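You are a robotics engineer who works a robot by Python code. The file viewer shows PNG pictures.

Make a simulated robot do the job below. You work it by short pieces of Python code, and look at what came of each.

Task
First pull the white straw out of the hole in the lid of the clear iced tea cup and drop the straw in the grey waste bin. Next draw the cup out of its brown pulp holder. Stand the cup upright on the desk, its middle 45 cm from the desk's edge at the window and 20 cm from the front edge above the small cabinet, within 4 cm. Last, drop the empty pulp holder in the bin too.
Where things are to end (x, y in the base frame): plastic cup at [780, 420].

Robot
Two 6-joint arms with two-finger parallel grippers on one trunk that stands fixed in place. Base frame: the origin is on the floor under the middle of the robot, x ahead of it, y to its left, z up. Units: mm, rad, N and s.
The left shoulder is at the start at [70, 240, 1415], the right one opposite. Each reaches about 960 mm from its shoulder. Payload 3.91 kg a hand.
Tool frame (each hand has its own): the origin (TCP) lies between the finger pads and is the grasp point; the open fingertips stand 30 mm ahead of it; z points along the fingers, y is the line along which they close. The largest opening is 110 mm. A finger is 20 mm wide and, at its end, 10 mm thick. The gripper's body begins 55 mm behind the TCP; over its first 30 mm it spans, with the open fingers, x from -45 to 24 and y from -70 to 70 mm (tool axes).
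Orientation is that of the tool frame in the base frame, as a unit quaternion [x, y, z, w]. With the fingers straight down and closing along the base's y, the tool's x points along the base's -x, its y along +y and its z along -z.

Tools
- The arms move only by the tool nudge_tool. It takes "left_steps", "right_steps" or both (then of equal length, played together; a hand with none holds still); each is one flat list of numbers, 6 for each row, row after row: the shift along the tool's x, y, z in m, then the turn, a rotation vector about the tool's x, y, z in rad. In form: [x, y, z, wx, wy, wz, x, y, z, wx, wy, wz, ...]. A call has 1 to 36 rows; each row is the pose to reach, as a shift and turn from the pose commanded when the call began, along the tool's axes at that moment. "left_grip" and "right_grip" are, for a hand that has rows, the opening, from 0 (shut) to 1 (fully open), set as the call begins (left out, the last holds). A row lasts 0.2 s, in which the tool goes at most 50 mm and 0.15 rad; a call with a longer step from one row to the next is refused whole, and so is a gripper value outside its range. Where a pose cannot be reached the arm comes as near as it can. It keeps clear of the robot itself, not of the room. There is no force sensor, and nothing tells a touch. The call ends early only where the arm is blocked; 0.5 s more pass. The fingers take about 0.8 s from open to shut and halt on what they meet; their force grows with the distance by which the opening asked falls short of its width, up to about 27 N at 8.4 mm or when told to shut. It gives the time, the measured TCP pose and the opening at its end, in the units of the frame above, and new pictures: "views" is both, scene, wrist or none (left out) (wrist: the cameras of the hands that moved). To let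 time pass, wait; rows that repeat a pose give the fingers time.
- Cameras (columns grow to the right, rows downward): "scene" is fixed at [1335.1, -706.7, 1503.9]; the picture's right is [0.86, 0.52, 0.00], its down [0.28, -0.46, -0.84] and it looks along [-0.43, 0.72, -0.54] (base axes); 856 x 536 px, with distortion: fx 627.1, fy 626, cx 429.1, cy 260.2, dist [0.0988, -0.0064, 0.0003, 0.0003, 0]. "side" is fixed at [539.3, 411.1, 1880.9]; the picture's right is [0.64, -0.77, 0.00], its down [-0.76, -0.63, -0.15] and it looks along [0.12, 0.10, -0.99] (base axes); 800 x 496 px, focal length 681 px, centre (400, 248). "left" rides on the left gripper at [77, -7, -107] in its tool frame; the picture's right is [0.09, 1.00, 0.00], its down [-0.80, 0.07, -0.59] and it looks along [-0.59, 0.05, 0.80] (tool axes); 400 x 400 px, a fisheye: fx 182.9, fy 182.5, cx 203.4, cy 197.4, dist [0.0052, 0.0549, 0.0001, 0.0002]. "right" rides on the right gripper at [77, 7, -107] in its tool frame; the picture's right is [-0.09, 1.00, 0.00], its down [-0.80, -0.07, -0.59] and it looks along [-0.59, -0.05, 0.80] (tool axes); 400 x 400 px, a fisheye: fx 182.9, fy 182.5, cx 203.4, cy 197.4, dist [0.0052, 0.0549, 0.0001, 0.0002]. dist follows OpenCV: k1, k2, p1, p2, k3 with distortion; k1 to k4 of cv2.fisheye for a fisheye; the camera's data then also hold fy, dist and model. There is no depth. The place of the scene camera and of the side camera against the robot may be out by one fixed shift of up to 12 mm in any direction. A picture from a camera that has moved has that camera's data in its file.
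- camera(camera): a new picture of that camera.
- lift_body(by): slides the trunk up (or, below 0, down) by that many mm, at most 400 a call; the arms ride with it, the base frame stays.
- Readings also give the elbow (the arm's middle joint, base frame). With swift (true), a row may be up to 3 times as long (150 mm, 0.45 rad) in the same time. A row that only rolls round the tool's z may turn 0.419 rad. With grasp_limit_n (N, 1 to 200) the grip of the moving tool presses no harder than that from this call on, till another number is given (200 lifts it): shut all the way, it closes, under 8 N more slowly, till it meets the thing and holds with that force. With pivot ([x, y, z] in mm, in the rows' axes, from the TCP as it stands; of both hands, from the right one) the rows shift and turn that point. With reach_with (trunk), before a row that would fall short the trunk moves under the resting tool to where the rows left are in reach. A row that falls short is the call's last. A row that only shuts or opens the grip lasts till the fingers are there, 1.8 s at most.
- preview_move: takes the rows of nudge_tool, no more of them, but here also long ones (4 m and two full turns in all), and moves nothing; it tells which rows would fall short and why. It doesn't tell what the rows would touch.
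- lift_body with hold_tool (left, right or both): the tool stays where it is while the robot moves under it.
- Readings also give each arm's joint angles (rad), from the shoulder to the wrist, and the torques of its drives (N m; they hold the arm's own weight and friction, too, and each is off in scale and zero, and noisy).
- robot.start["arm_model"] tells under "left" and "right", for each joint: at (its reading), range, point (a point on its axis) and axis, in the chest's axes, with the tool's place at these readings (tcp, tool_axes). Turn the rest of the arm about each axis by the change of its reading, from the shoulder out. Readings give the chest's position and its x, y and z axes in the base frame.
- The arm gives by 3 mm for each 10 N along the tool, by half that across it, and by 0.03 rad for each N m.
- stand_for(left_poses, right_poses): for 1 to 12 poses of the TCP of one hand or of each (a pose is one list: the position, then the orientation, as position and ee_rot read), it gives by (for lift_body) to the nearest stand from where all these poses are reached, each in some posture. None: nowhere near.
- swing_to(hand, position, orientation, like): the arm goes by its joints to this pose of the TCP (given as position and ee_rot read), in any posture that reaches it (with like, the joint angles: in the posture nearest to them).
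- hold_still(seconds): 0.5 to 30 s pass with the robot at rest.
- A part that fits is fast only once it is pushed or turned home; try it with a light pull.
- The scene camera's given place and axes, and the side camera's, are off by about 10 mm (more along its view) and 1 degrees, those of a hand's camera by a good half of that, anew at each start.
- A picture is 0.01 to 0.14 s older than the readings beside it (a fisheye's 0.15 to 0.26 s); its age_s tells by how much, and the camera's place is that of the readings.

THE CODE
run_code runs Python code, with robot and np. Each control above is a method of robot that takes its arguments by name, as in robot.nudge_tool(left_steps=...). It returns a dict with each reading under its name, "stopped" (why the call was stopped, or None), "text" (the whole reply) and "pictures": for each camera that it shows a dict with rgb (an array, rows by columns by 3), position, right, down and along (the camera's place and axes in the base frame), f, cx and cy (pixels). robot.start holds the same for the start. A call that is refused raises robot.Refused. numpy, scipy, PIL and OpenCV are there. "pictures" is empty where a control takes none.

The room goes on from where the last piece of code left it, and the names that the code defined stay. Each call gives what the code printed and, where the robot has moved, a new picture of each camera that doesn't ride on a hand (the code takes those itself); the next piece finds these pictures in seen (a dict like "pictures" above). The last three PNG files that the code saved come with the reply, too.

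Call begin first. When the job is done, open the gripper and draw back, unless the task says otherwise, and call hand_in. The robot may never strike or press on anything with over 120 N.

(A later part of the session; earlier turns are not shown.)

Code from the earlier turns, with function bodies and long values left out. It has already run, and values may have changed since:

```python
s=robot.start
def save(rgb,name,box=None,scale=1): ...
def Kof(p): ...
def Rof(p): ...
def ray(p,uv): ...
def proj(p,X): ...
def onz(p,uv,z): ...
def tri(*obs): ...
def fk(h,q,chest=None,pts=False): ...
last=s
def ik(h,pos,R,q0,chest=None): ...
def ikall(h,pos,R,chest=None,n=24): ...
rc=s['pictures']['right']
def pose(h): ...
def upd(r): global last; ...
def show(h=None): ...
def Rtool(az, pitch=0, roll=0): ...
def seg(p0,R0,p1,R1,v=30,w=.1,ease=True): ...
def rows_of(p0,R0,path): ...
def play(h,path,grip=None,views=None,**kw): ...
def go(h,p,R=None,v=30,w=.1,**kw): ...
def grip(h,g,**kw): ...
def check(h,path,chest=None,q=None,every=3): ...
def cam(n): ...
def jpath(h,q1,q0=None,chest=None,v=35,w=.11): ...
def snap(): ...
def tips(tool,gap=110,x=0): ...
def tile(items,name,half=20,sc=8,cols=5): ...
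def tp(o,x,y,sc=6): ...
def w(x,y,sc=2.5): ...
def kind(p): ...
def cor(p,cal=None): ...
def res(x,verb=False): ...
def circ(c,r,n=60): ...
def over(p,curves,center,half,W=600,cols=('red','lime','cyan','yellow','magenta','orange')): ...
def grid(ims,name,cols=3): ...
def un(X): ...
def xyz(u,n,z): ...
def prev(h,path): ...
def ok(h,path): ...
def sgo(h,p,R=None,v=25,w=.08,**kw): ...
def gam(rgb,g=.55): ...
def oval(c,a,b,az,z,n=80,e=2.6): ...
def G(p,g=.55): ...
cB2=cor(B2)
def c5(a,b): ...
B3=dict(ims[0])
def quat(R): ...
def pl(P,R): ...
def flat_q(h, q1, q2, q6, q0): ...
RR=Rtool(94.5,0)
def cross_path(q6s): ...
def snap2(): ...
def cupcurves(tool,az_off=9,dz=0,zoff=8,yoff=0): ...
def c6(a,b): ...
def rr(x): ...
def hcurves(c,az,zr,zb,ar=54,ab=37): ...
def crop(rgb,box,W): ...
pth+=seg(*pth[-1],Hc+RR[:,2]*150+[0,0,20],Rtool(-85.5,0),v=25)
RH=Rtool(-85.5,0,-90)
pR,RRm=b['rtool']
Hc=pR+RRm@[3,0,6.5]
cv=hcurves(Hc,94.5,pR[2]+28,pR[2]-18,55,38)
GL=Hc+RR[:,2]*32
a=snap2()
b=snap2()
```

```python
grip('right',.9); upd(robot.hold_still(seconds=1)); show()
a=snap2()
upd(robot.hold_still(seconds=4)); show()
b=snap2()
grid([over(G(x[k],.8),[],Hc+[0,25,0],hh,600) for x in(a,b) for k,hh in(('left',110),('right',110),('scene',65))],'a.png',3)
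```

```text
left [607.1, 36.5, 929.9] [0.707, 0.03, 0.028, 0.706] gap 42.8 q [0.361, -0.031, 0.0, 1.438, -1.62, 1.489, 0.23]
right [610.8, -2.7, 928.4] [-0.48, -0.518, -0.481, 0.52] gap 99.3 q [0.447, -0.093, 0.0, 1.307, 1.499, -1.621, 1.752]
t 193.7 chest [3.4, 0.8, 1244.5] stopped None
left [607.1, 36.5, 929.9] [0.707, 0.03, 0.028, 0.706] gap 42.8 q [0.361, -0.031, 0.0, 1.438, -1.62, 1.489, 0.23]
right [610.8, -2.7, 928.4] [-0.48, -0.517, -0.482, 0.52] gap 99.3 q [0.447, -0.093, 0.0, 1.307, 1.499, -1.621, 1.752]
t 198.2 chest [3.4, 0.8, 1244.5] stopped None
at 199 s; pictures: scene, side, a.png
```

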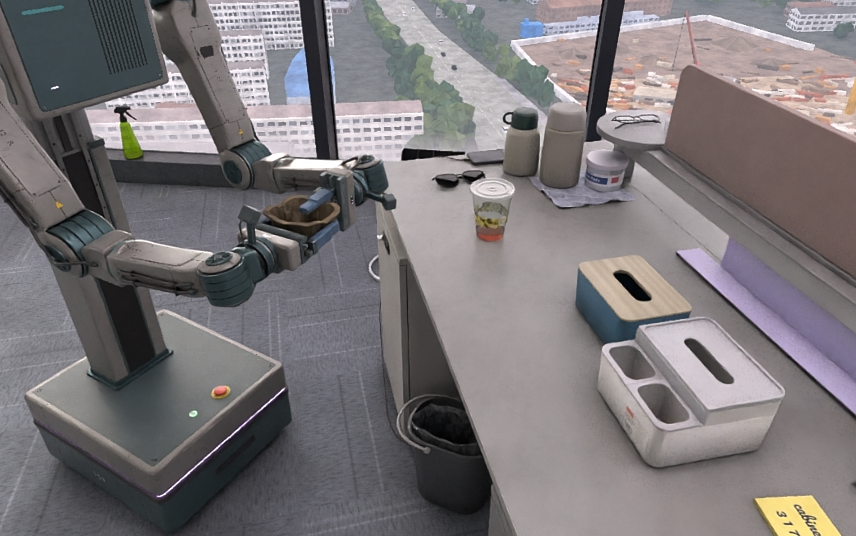

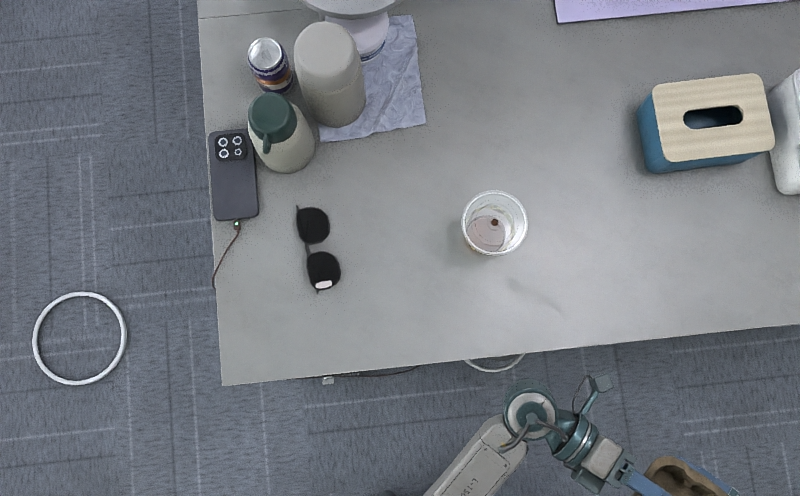

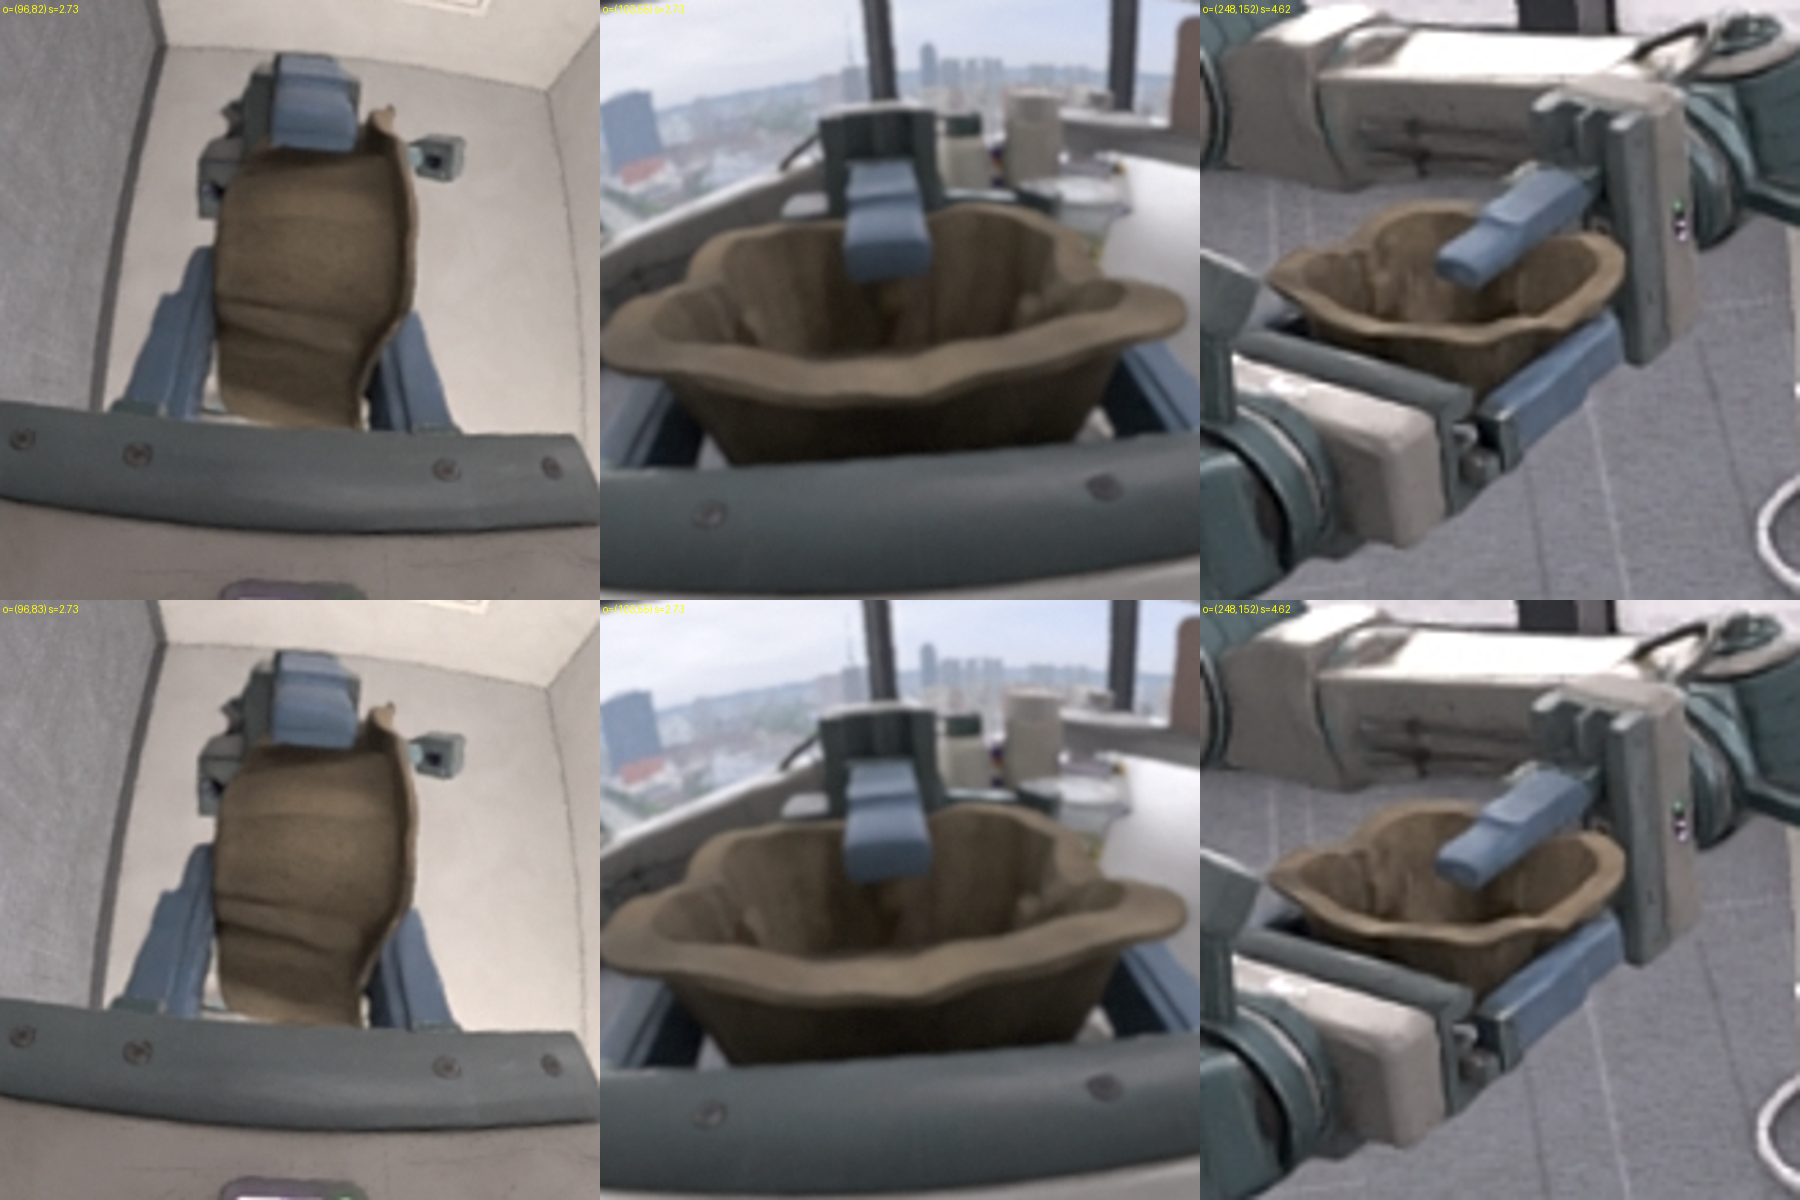

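```python
grip('right',1.)
p,R=pose('right'); sgo('right',p-R[:,2]*110-[0,0,3],R,v=12)
sgo('right',[540,-270,930],RR,v=25); show('right')
pth=seg(*pose('left'),[535,85,880],Rtool(-45,0,0),v=20,w=.09); check('left',pth,every=4)
if ok('left',pth): play('left',pth); show('left')
b=snap2(); print(un(pose('left')[0]))
save(gam(b['left']['rgb'],.8),'a.png',None,2)
```

```text
right [538.5, -270.0, 929.0] [-0.481, -0.517, -0.482, 0.519] gap 110.3 q [0.286, 0.466, 0.0, 1.405, 2.044, -1.719, 1.709]
t 205.1 chest [3.0, -0.9, 1245.5] stopped None
0 [606.  36. 928.] [ 0.36 -0.02  0.    1.43 -1.62  1.48  0.2 ] e0.0 d0.03 elb [233. 227. 871.] wr [589. 225. 930.]
4 [592.  46. 918.] [ 0.27 -0.01  0.    1.57 -1.74  1.39 -0.02] e0.0 d0.06 elb [200. 231. 858.] wr [552. 230. 937.]
8 [577.  56. 908.] [ 0.17 -0.01  0.    1.7  -1.84  1.27 -0.28] e0.0 d0.07 elb [159. 231. 846.] wr [509. 231. 935.]
12 [562.  67. 898.] [ 0.06 -0.02  0.    1.8  -1.91  1.11 -0.59] e0.0 d0.08 elb [115. 227. 839.] wr [465. 228. 924.]
16 [546.  77. 888.] [-0.05 -0.04  0.    1.85 -1.89  0.94 -0.97] e0.0 d0.10 elb [ 72. 220. 837.] wr [426. 223. 902.]
20 [535.  85. 880.] [-0.12 -0.05  0.    1.86 -1.79  0.81 -1.33] e0.0 d0.04 elb [ 43. 215. 838.] wr [401. 219. 880.]
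left [535.3, 85.4, 878.2] [0.651, -0.272, 0.653, 0.273] gap 42.8 q [-0.117, -0.056, 0.0, 1.866, -1.787, 0.822, -1.333]
t 210.3 chest [3.1, -0.5, 1245.6] stopped None
[ 522.1 -210.3  878.2]
at 211 s; pictures: scene, side, a.png
```

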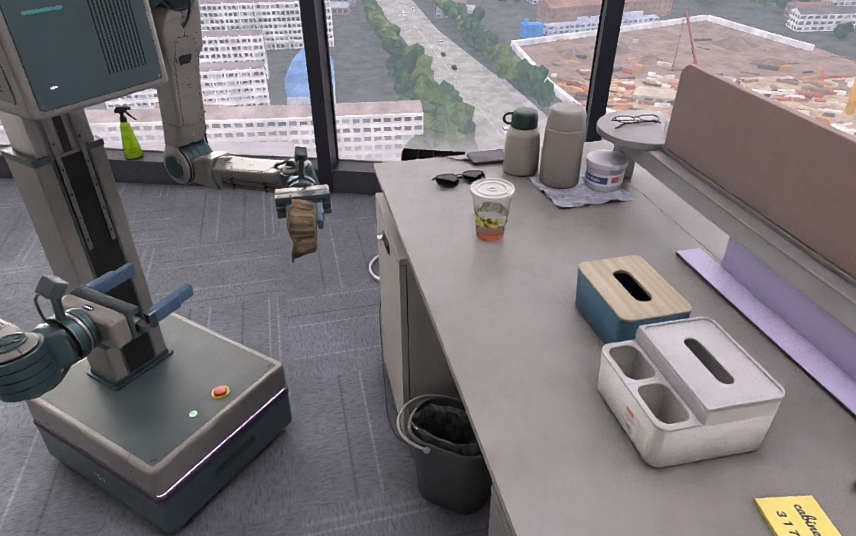

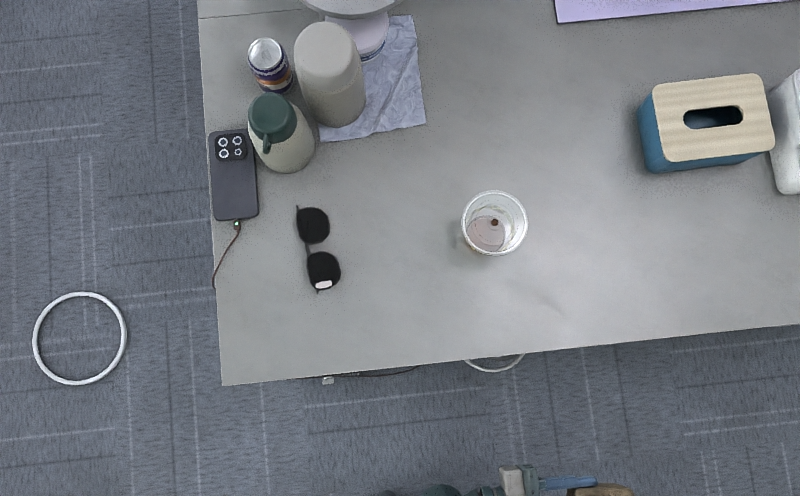

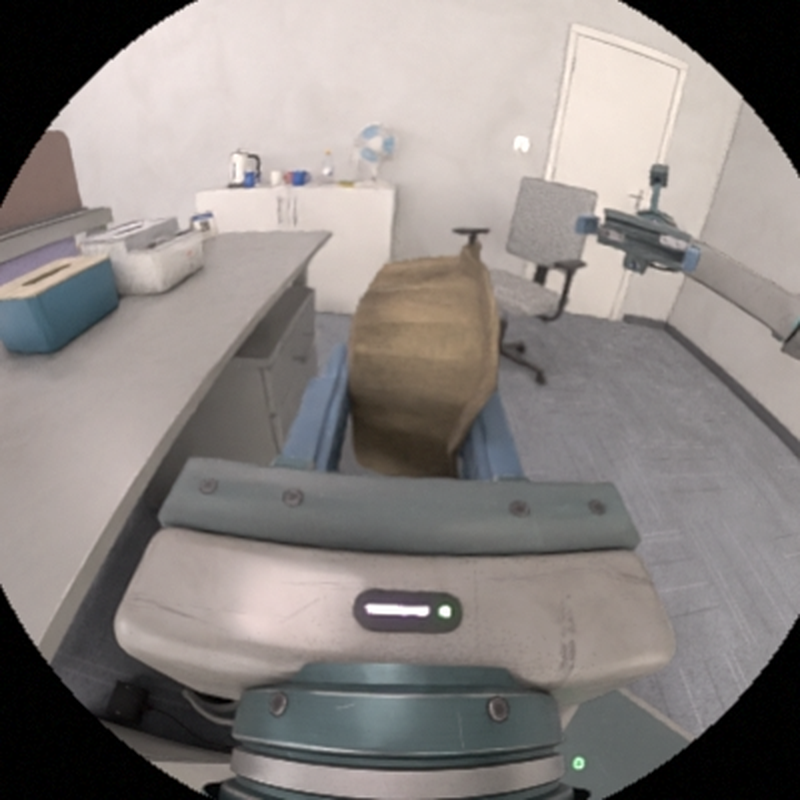

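```python
ch=onz(cor(rc),w(187,462),80); print('chair',ch, 'right wrist',fk('right',last['right_joint angles'],pts=True)[2][[3,5]])
assert np.linalg.norm(ch[:2]-[553,-460])>650
r=upd(robot.lift_body(by=-370)); show()
pc=cross_path([.79,.73,.64,.54,.44,.34,.25,.16,.06,-.06,-.16,-.24,-.3,-.33])
RD=Rtool(14,55)
p2=seg(*pc[-1],[690,258,450],Rtool(16,30),v=20,w=.08)
p3=seg(*p2[-1],[755,270,400],RD,v=15,w=.08)
check('left',pc+p2+p3,every=3)
for p,R in (pc+p2+p3)[::3]: print(un(p+R@[0,-30,86]),un(p+R@[0,-70,-55]),min((p+R@[a,0,b])[2] for a in(-54,54) for b in(-22,86)).round())
print(len(pc+p2+p3),ok('left',pc+p2+p3))
```

```text
chair [ 1257.015 -1410.929    80.   ] right wrist [[ 193.624 -426.179  900.112]
 [ 550.976 -462.246  931.644]]
left [534.4, 86.6, 510.7] [0.652, -0.272, 0.653, 0.272] gap 42.8 q [-0.117, -0.054, 0.0, 1.864, -1.784, 0.82, -1.335]
right [537.5, -270.1, 558.6] [-0.48, -0.517, -0.482, 0.52] gap 110.3 q [0.29, 0.463, 0.0, 1.398, 2.04, -1.723, 1.705]
t 216.0 chest [2.2, -0.2, 874.8] stopped None
0 [538.  91. 512.] [-0.11 -0.05  0.    1.86 -1.78  0.79 -1.33] e0.0 d0.03 elb [ 43. 218. 467.] wr [401. 222. 510.]
3 [565. 128. 523.] [-0.11 -0.05  0.    1.86 -1.79  0.54 -1.33] e0.0 d0.10 elb [ 43. 218. 467.] wr [401. 222. 510.]
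6 [584. 178. 535.] [-0.11 -0.05  0.    1.86 -1.8   0.25 -1.32] e0.0 d0.09 elb [ 43. 218. 467.] wr [401. 222. 510.]
9 [587. 236. 545.] [-0.11 -0.05  0.    1.86 -1.72 -0.06 -1.4 ] e0.0 d0.13 elb [ 43. 218. 467.] wr [401. 222. 510.]
12 [577. 280. 551.] [-0.11 -0.05  0.    1.86 -1.77 -0.3  -1.35] e0.0 d0.06 elb [ 43. 218. 467.] wr [401. 222. 510.]
15 [587. 282. 541.] [-0.09 -0.05  0.    1.85 -1.51 -0.32 -1.61] e0.0 d0.19 elb [ 52. 216. 467.] wr [409. 220. 514.]
18 [621. 274. 511.] [-0.01 -0.06  0.    1.8  -0.86 -0.42 -2.29] e0.0 d0.18 elb [ 85. 213. 467.] wr [441. 217. 526.]
21 [656. 266. 480.] [ 0.09 -0.06  0.    1.72 -0.54 -0.61 -2.61] e0.0 d0.08 elb [127. 212. 471.] wr [482. 214. 537.]
24 [687. 259. 453.] [ 0.2  -0.06  0.    1.6  -0.41 -0.78 -2.75] e0.0 d0.04 elb [172. 214. 480.] wr [526. 213. 544.]
27 [701. 260. 442.] [ 0.26 -0.05  0.    1.54 -0.34 -0.87 -2.79] e0.0 d0.04 elb [194. 219. 486.] wr [549. 218. 548.]
30 [733. 266. 417.] [ 0.41 -0.01  0.    1.35 -0.21 -1.03 -2.84] e0.0 d0.07 elb [250. 234. 508.] wr [607. 233. 555.]
33 [755. 270. 400.] [ 0.52  0.01  0.    1.18 -0.14 -1.1  -2.87] e0.0 d0.03 elb [290. 242. 530.] wr [649. 244. 556.]
[ 605.5 -171.7  512.8] [ 463.3 -136.4  511.6] 458.0
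[ 587.5 -106.8  528.4] [ 441.2 -106.7  518.8] 468.0
[546.7 -39.7 544.5] [407.1 -80.1 525.1] 478.0
[483.2  16.3 558. ] [363.7 -63.5 529.1] 488.0
[423.7  45.1 564.9] [327.7 -59.9 530. ] 494.0
[427.1  54.6 549.6] [332.1 -54.2 524.8] 485.0
[459.5  73.2 501.6] [360.4 -34.6 509.6] 450.0
[489.4  88.5 453.8] [390.8 -12.2 494.1] 403.0
[514.2  99.7 411.6] [420.   10.  479.2] 364.0
[521.8 107.  393.4] [430.5  24.1 472.6] 349.0
[535.6 123.7 354.2] [452.8  59.6 456.8] 317.0
[543.8 133.5 329.6] [468.3  84.2 445.1] 299.0
34 True
at 216 s; pictures: scene, side
```

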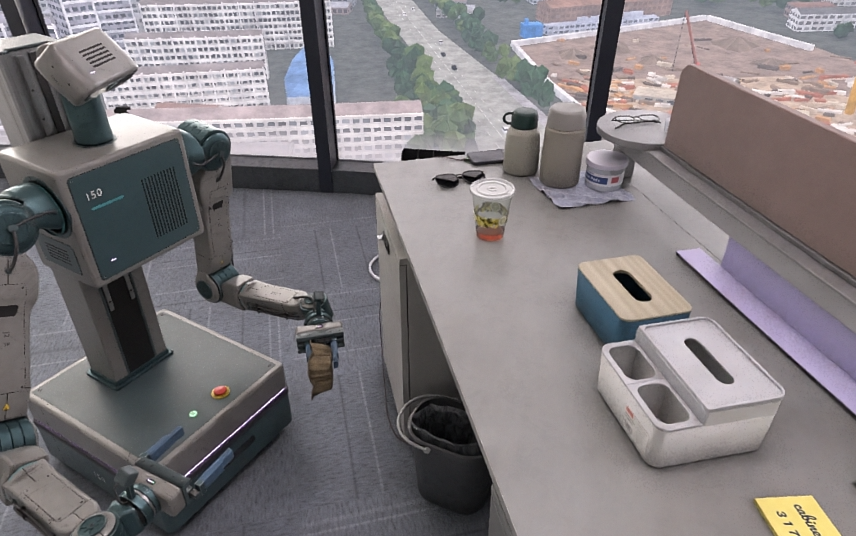

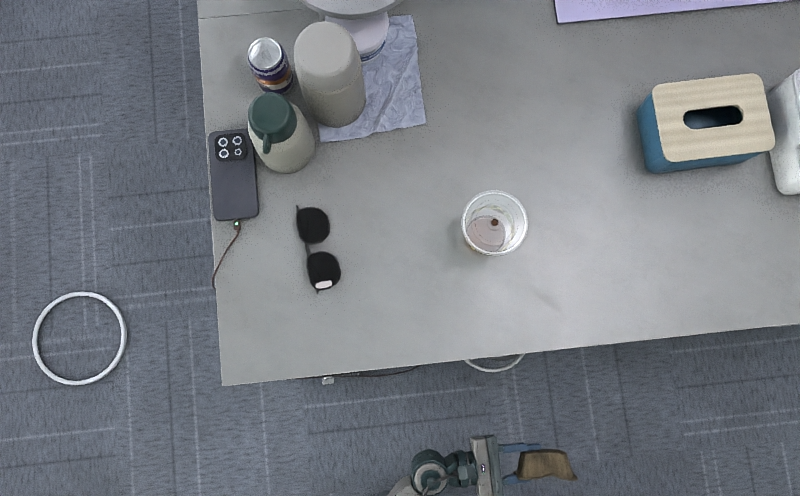

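```python
pc=cross_path([.79,.73,.64,.54,.44,.34,.25,.16,.06,-.06,-.15,-.22,-.25])
p2=seg(*pc[-1],[690,246,455],Rtool(14,30),v=20,w=.08)
p3=seg(*p2[-1],[765,272,400],RD,v=15,w=.08)
if ok('left',pc+p2+p3):
    play('left',pc); show('left'); play('left',p2+p3); show('left')
    b=snap2(); D1=b
    cB3=cor(B3)
    liner=np.array([onz(cB3,c5(*uv),255) for uv in [(480,435),(365,520),(365,620),(355,750),(360,870),(610,860),(630,770),(660,690),(640,570),(590,490)]]+[onz(cB2,c5(*uv),255) for uv in [(385,800),(440,860),(580,860),(620,760)]])
    print(liner.round().T)
    p,R=b['tool']; hc=p+R@[0,0,32]
    grid([over(G(b['left'],.6),[liner],[780,276,300],110,800),over(G(b['scene'],.6),[liner,[hc]],[780,276,320],90,800)],'a.png',2)
```

```text
left [579.7, 270.2, 548.2] [0.617, 0.122, 0.775, -0.057] gap 42.8 q [-0.119, -0.058, 0.0, 1.861, -1.817, -0.251, -1.306]
t 219.2 chest [2.2, -0.1, 874.7] stopped None
left [763.4, 272.6, 400.5] [0.946, 0.117, 0.3, -0.038] gap 42.8 q [0.536, 0.01, 0.0, 1.155, -0.148, -1.093, -2.869]
t 223.9 chest [3.0, -0.7, 876.7] stopped None
[[864. 826. 796. 757. 722. 754. 783. 810. 843. 861. 705. 692. 707. 744.]
 [314. 337. 325. 313. 298. 225. 230. 231. 251. 275. 295. 271. 227. 225.]
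 [255. 255. 255. 255. 255. 255. 255. 255. 255. 255. 255. 255. 255. 255.]]
at 224 s; pictures: scene, side, a.png
```

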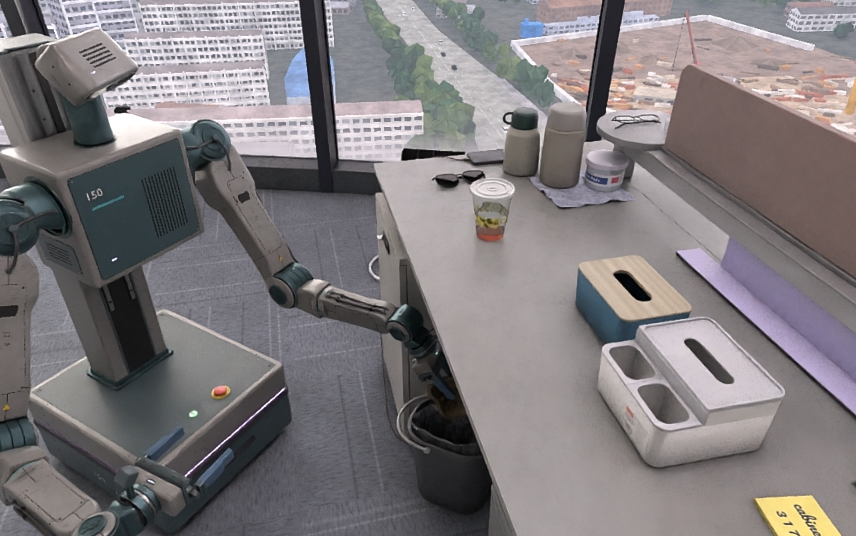

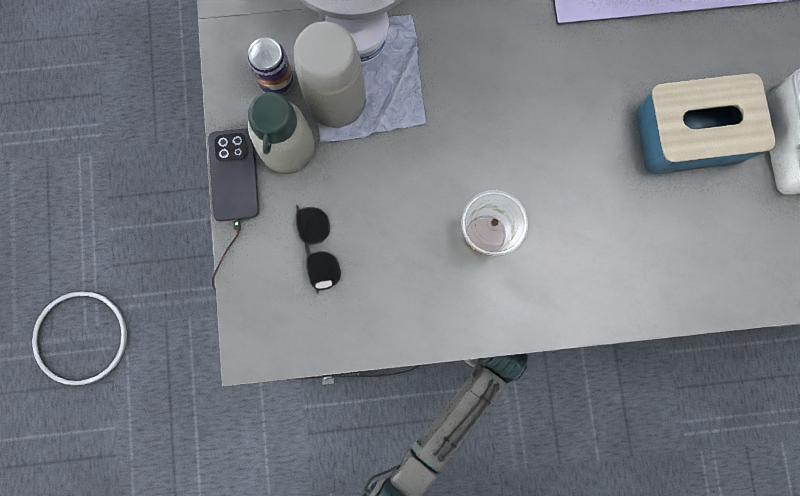

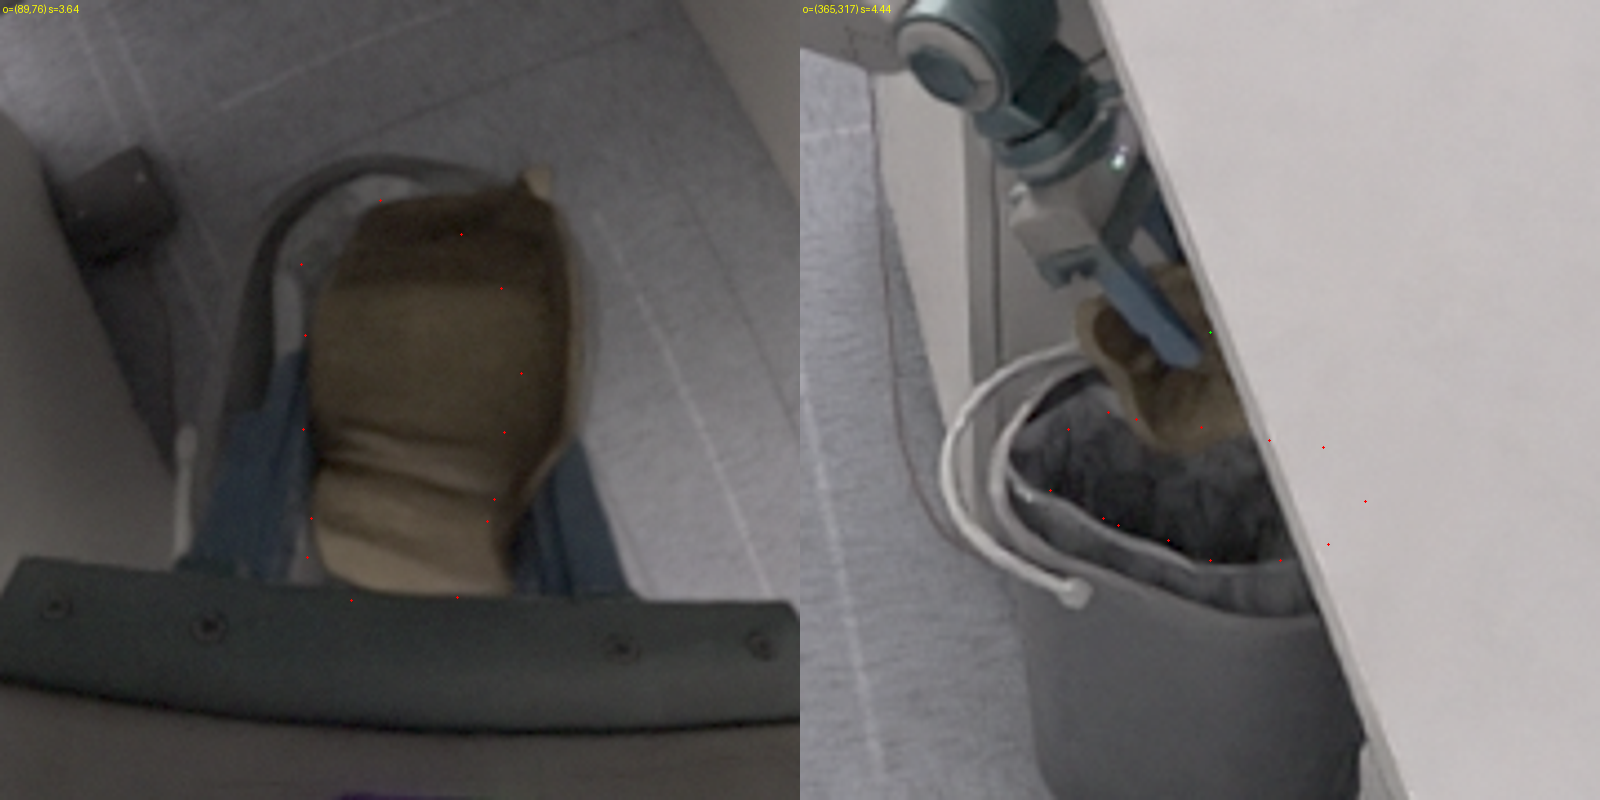

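```python
sgo('left',[763.5,279.5,370],RD,v=8)
sgo('left',[763.5,279.5,308],RD,v=6); show('left')
b=snap2(); D2=b
p,R=b['tool']; hc=p+R@[0,8,32]
grid([over(G(b['left'],.55),[liner],[780,276,270],120,800),over(G(b['scene'],.55),[liner,[hc]],[770,276,280],70,800)],'a.png',2)
```

```text
left [765.0, 278.6, 307.1] [0.946, 0.115, 0.3, -0.034] gap 42.8 q [0.555, 0.019, 0.0, 0.869, -0.157, -0.829, -2.833]
t 229.0 chest [3.1, -0.7, 876.7] stopped None
at 230 s; pictures: scene, side, a.png
```

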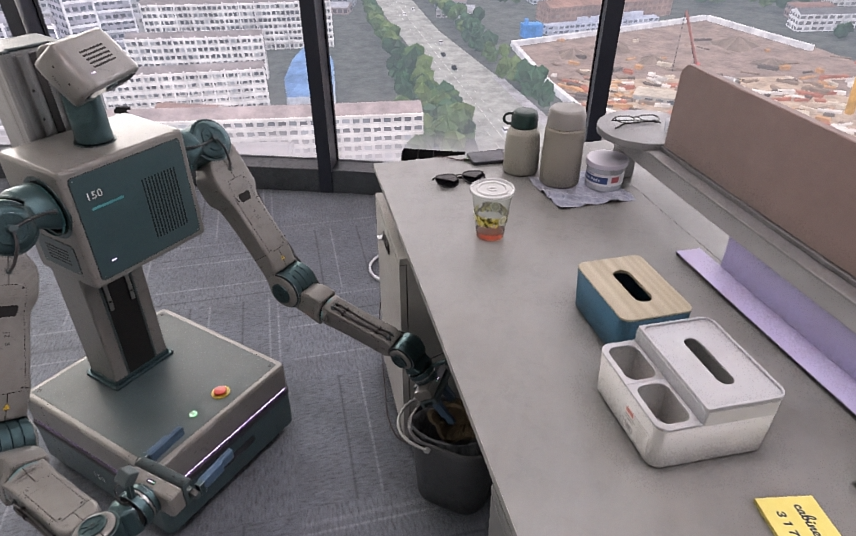

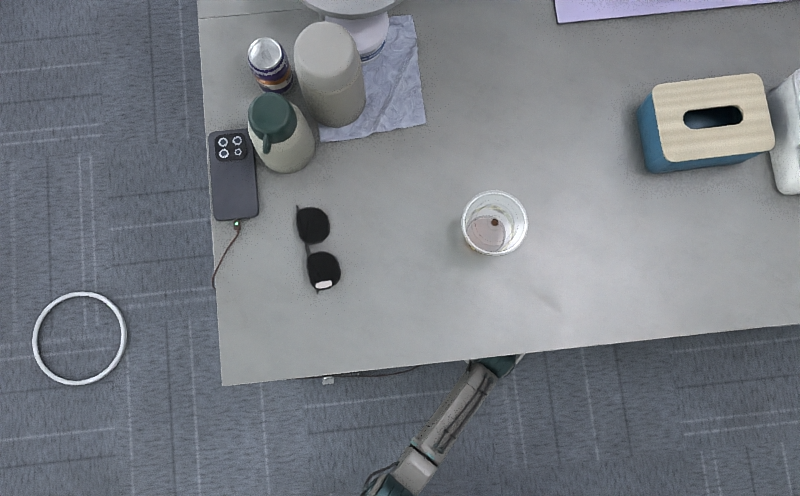

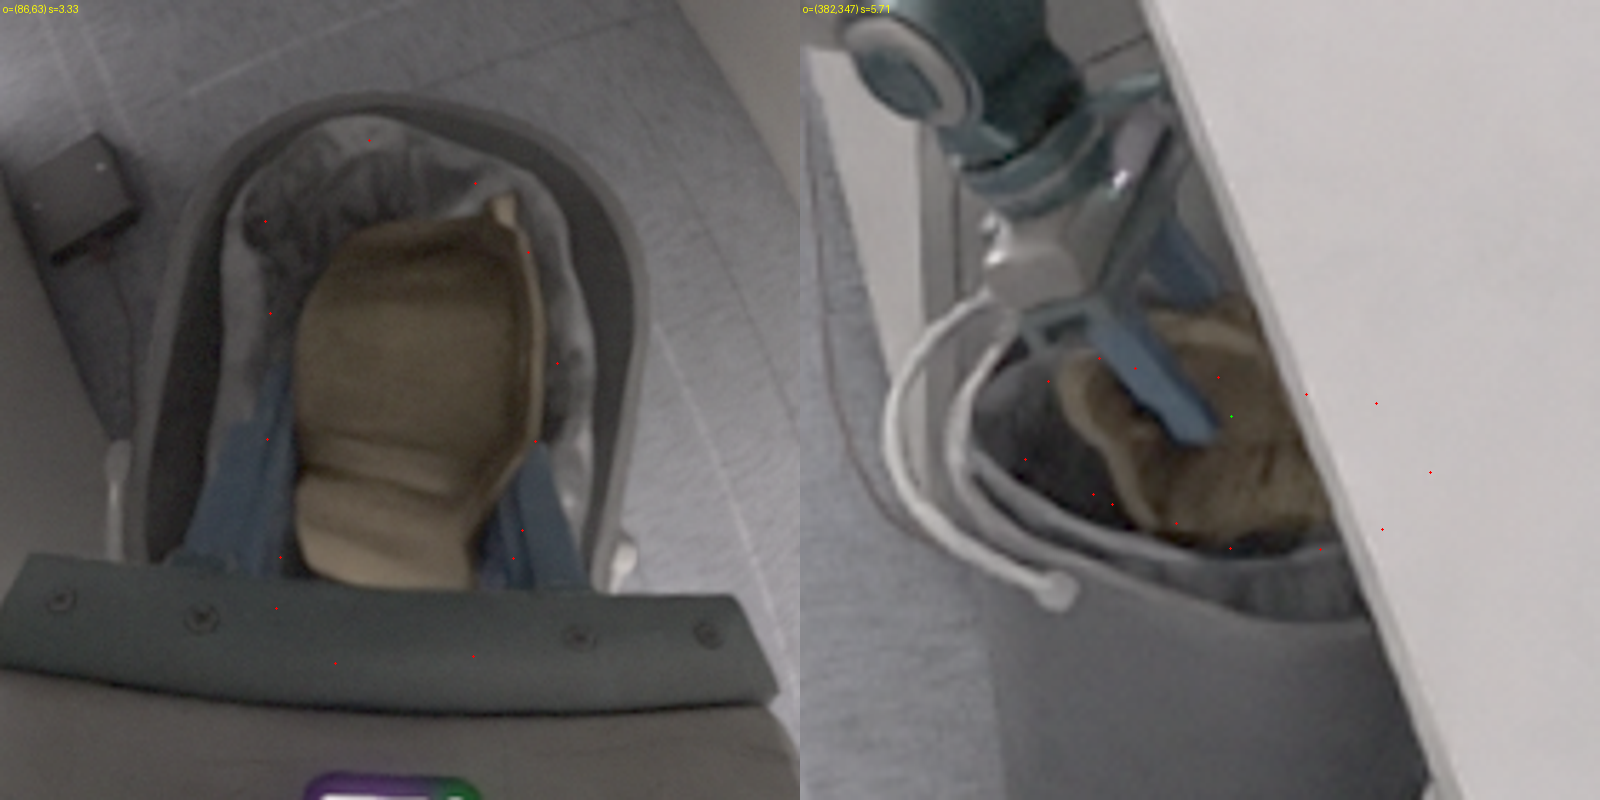

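```python
grip('left',.8); upd(robot.hold_still(seconds=1.5)); show('left')
def avg(n=4):
    ims=[cam('left') for i in range(n)]; q=dict(ims[0]); q['rgb']=np.mean([i['rgb'] for i in ims],0).astype(np.uint8); return q
a=avg()
sgo('left',[775,280,400],Rtool(16,55),v=15); show('left')
robot.hold_still(seconds=.5); b=avg()
grid([over(G(x,.45),[],[780,276,200],100,800) for x in (a,b)],'a.png',2)
```

```text
left [764.1, 278.8, 309.1] [0.947, 0.116, 0.298, -0.036] gap 88.3 q [0.559, 0.019, 0.0, 0.866, -0.157, -0.831, -2.834]
t 232.7 chest [3.0, -0.7, 876.7] stopped None
left [775.0, 279.6, 399.4] [0.944, 0.131, 0.301, -0.042] gap 88.3 q [0.567, 0.017, 0.0, 1.103, -0.159, -1.075, -2.838]
t 234.8 chest [3.0, -0.7, 876.7] stopped None
at 235 s; pictures: scene, side, a.png
```

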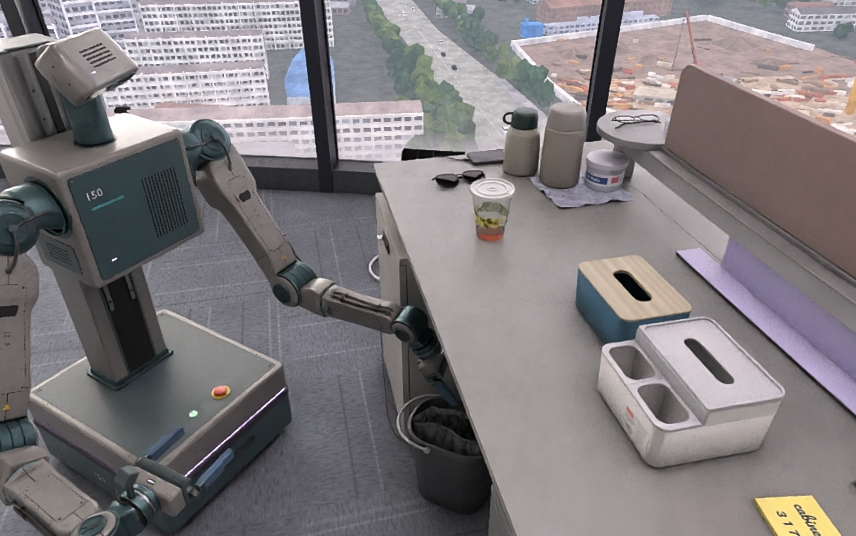

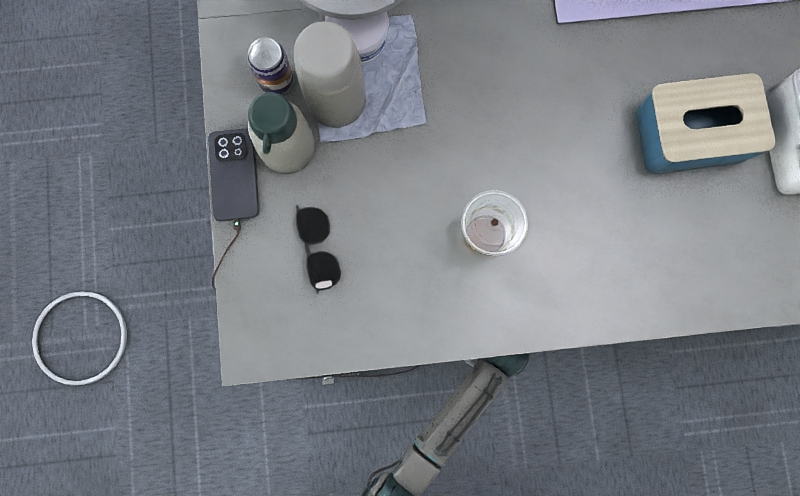

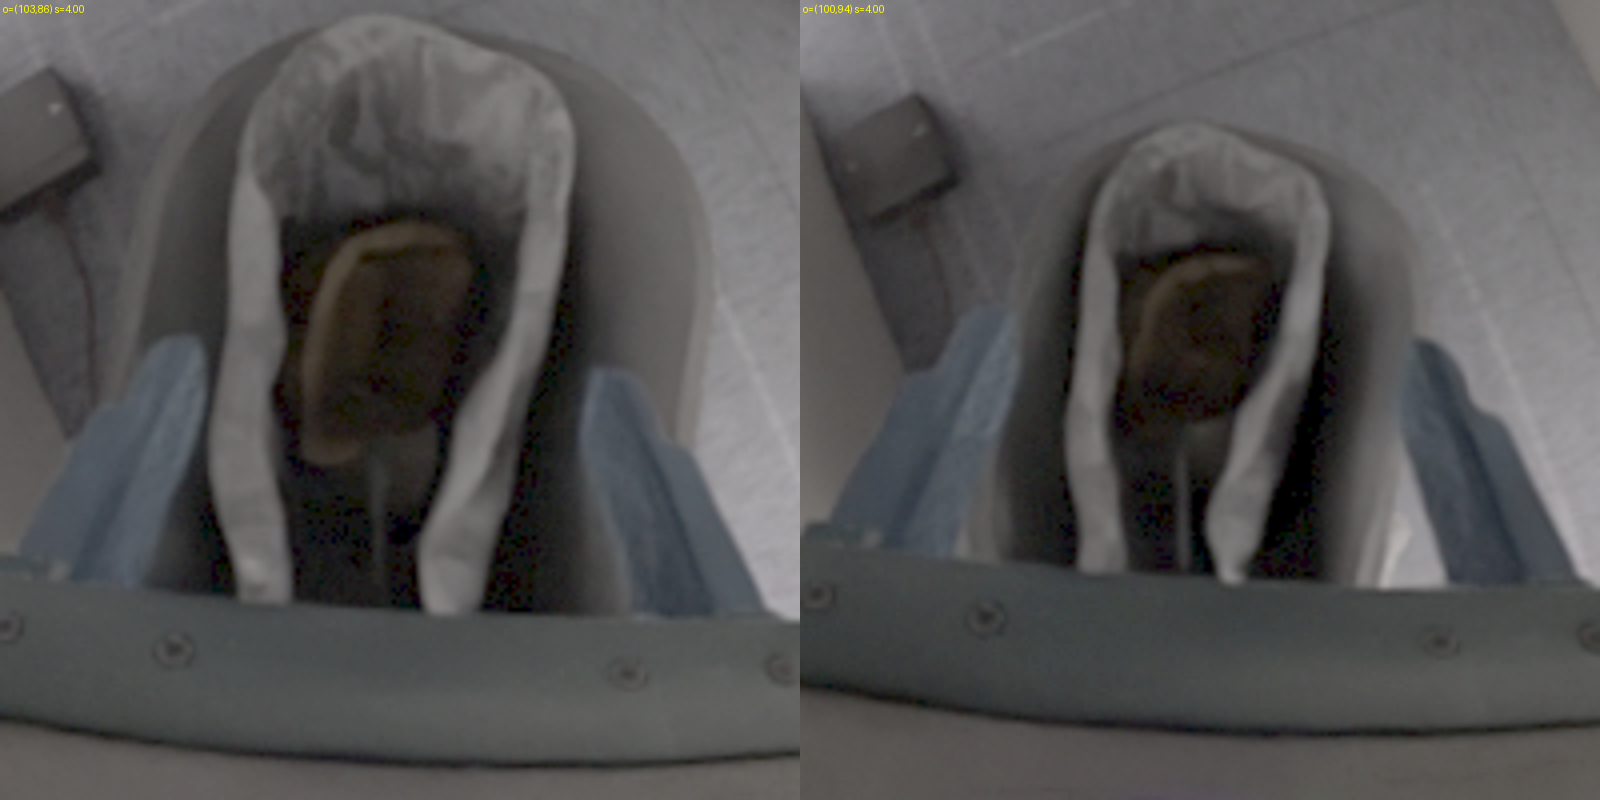

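```python
sgo('left',[650,245,465],Rtool(15,25),v=25)
sgo('left',[490,240,500],Rtool(10,0),v=25); grip('left',1.)
p,R=pose('left'); print([un(x) for x in tips((p,R))])
assert max(un(x)[1] for x in tips((p,R)))<-65
r=upd(robot.lift_body(by=400)); r=upd(robot.lift_body(by=80)); upd(robot.hold_still(seconds=2)); show()
f=snap2()
def pair(n): return np.vstack([s['pictures'][n]['rgb'],f[n]['rgb']])
save(pair('side'),'a.png',None,1.3)
cv=[circ([780,420,750],30),circ([780,420,868],50)]
grid([over(f['scene'],cv,[780,420,810],55,500),over(f['side'],cv,[780,420,810],55,500),over(G(s['pictures']['scene']),[],[770,276,200],75,500),over(G(f['scene']),[],[770,276,200],75,500)],'b.png',2)
print(un([780,420,750]))
```

```text
[array([349.7, -74.7, 501.4]), array([ 448.2, -143.2,  501.4])]
left [491.8, 239.8, 981.6] [0.706, 0.06, 0.703, -0.06] gap 110.1 q [-0.368, -0.119, 0.0, 2.035, -0.997, -0.152, -2.262]
right [538.8, -269.9, 1038.2] [-0.479, -0.517, -0.481, 0.521] gap 110.3 q [0.288, 0.463, 0.0, 1.4, 2.042, -1.721, 1.707]
t 250.7 chest [2.8, -0.8, 1353.5] stopped None
[455.2 198.8 750. ]
at 251 s; pictures: scene, side, a.png, b.png
```

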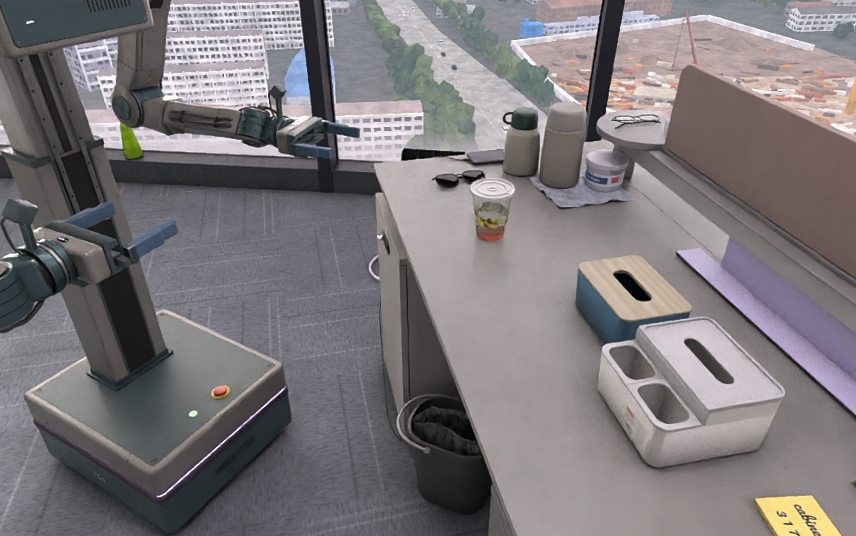

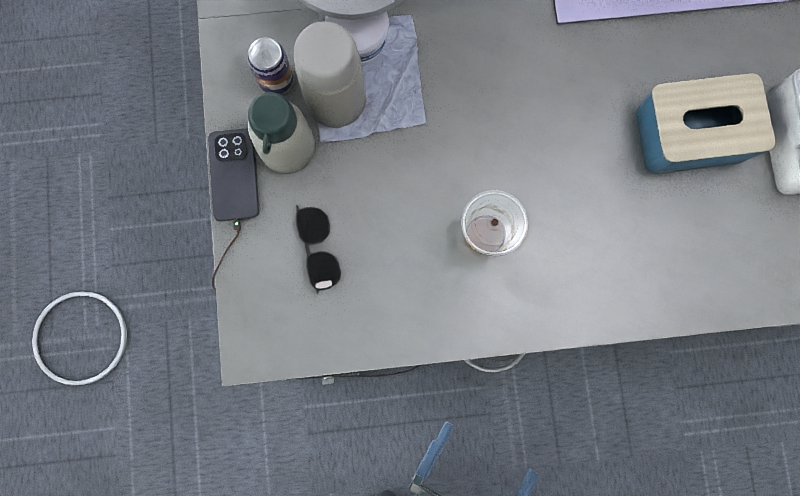

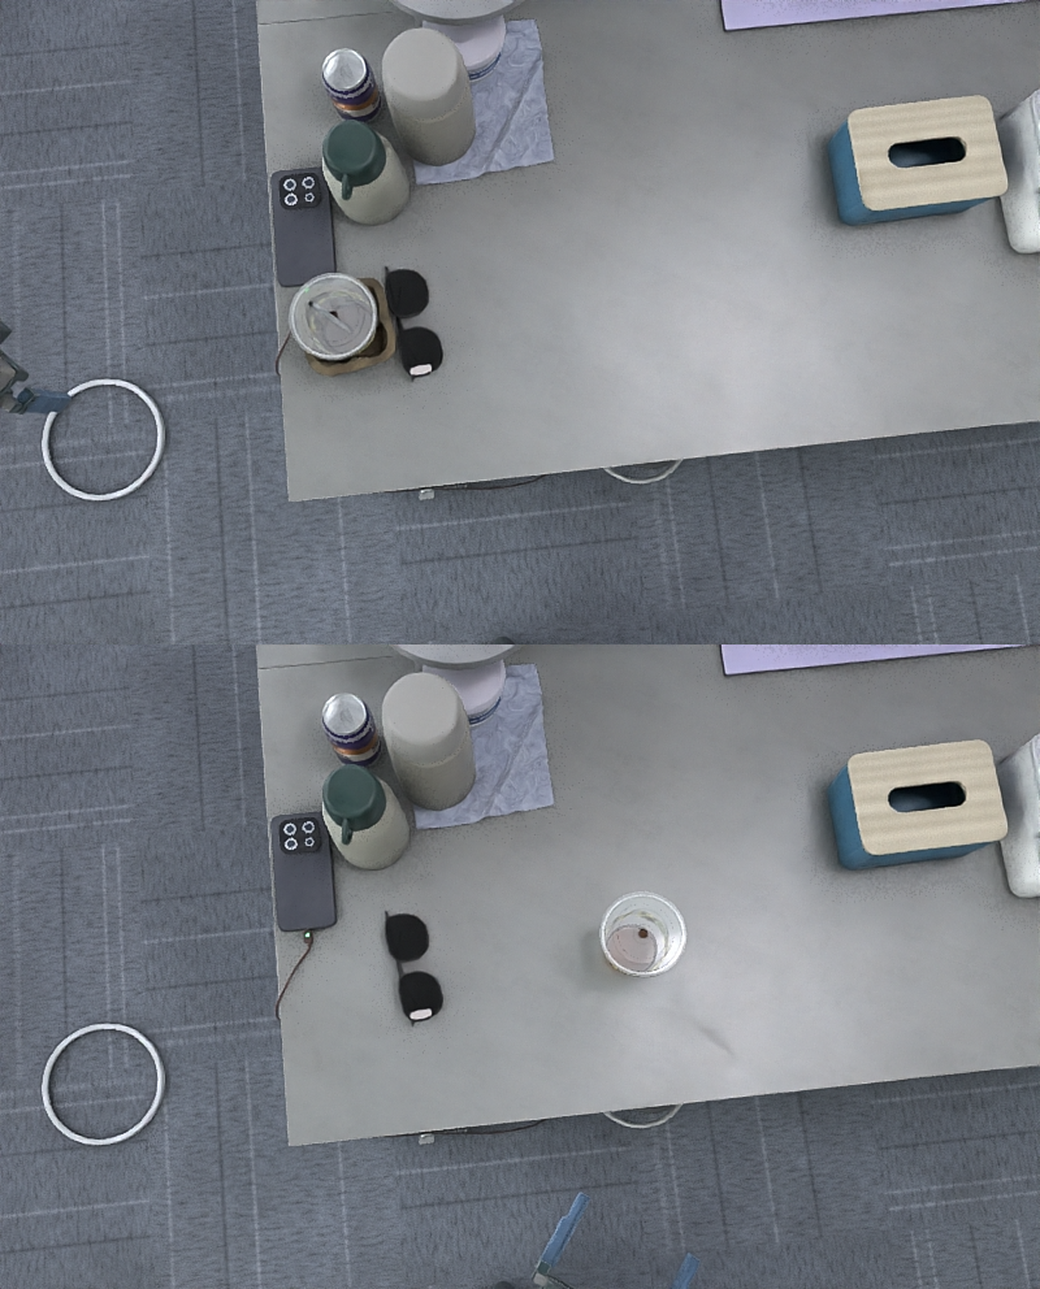

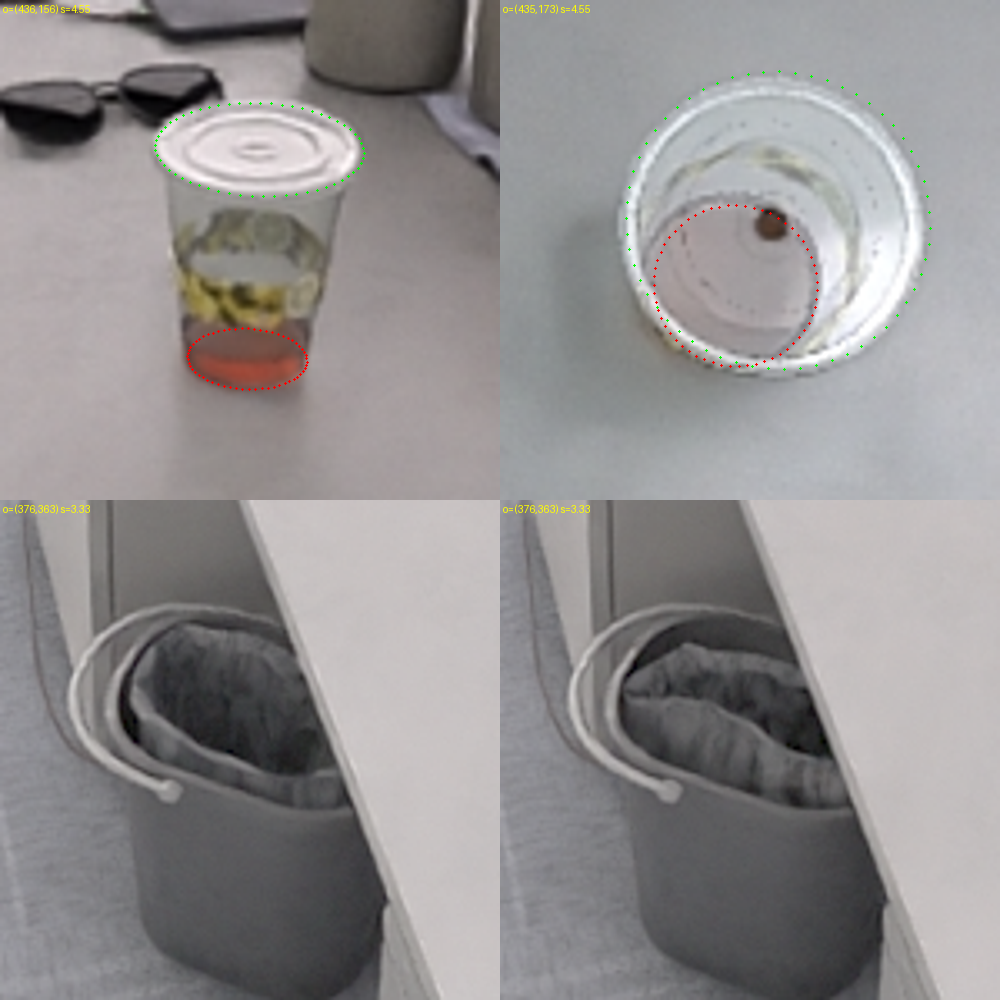

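Request:
hand_in()

```text
Handed in.
```

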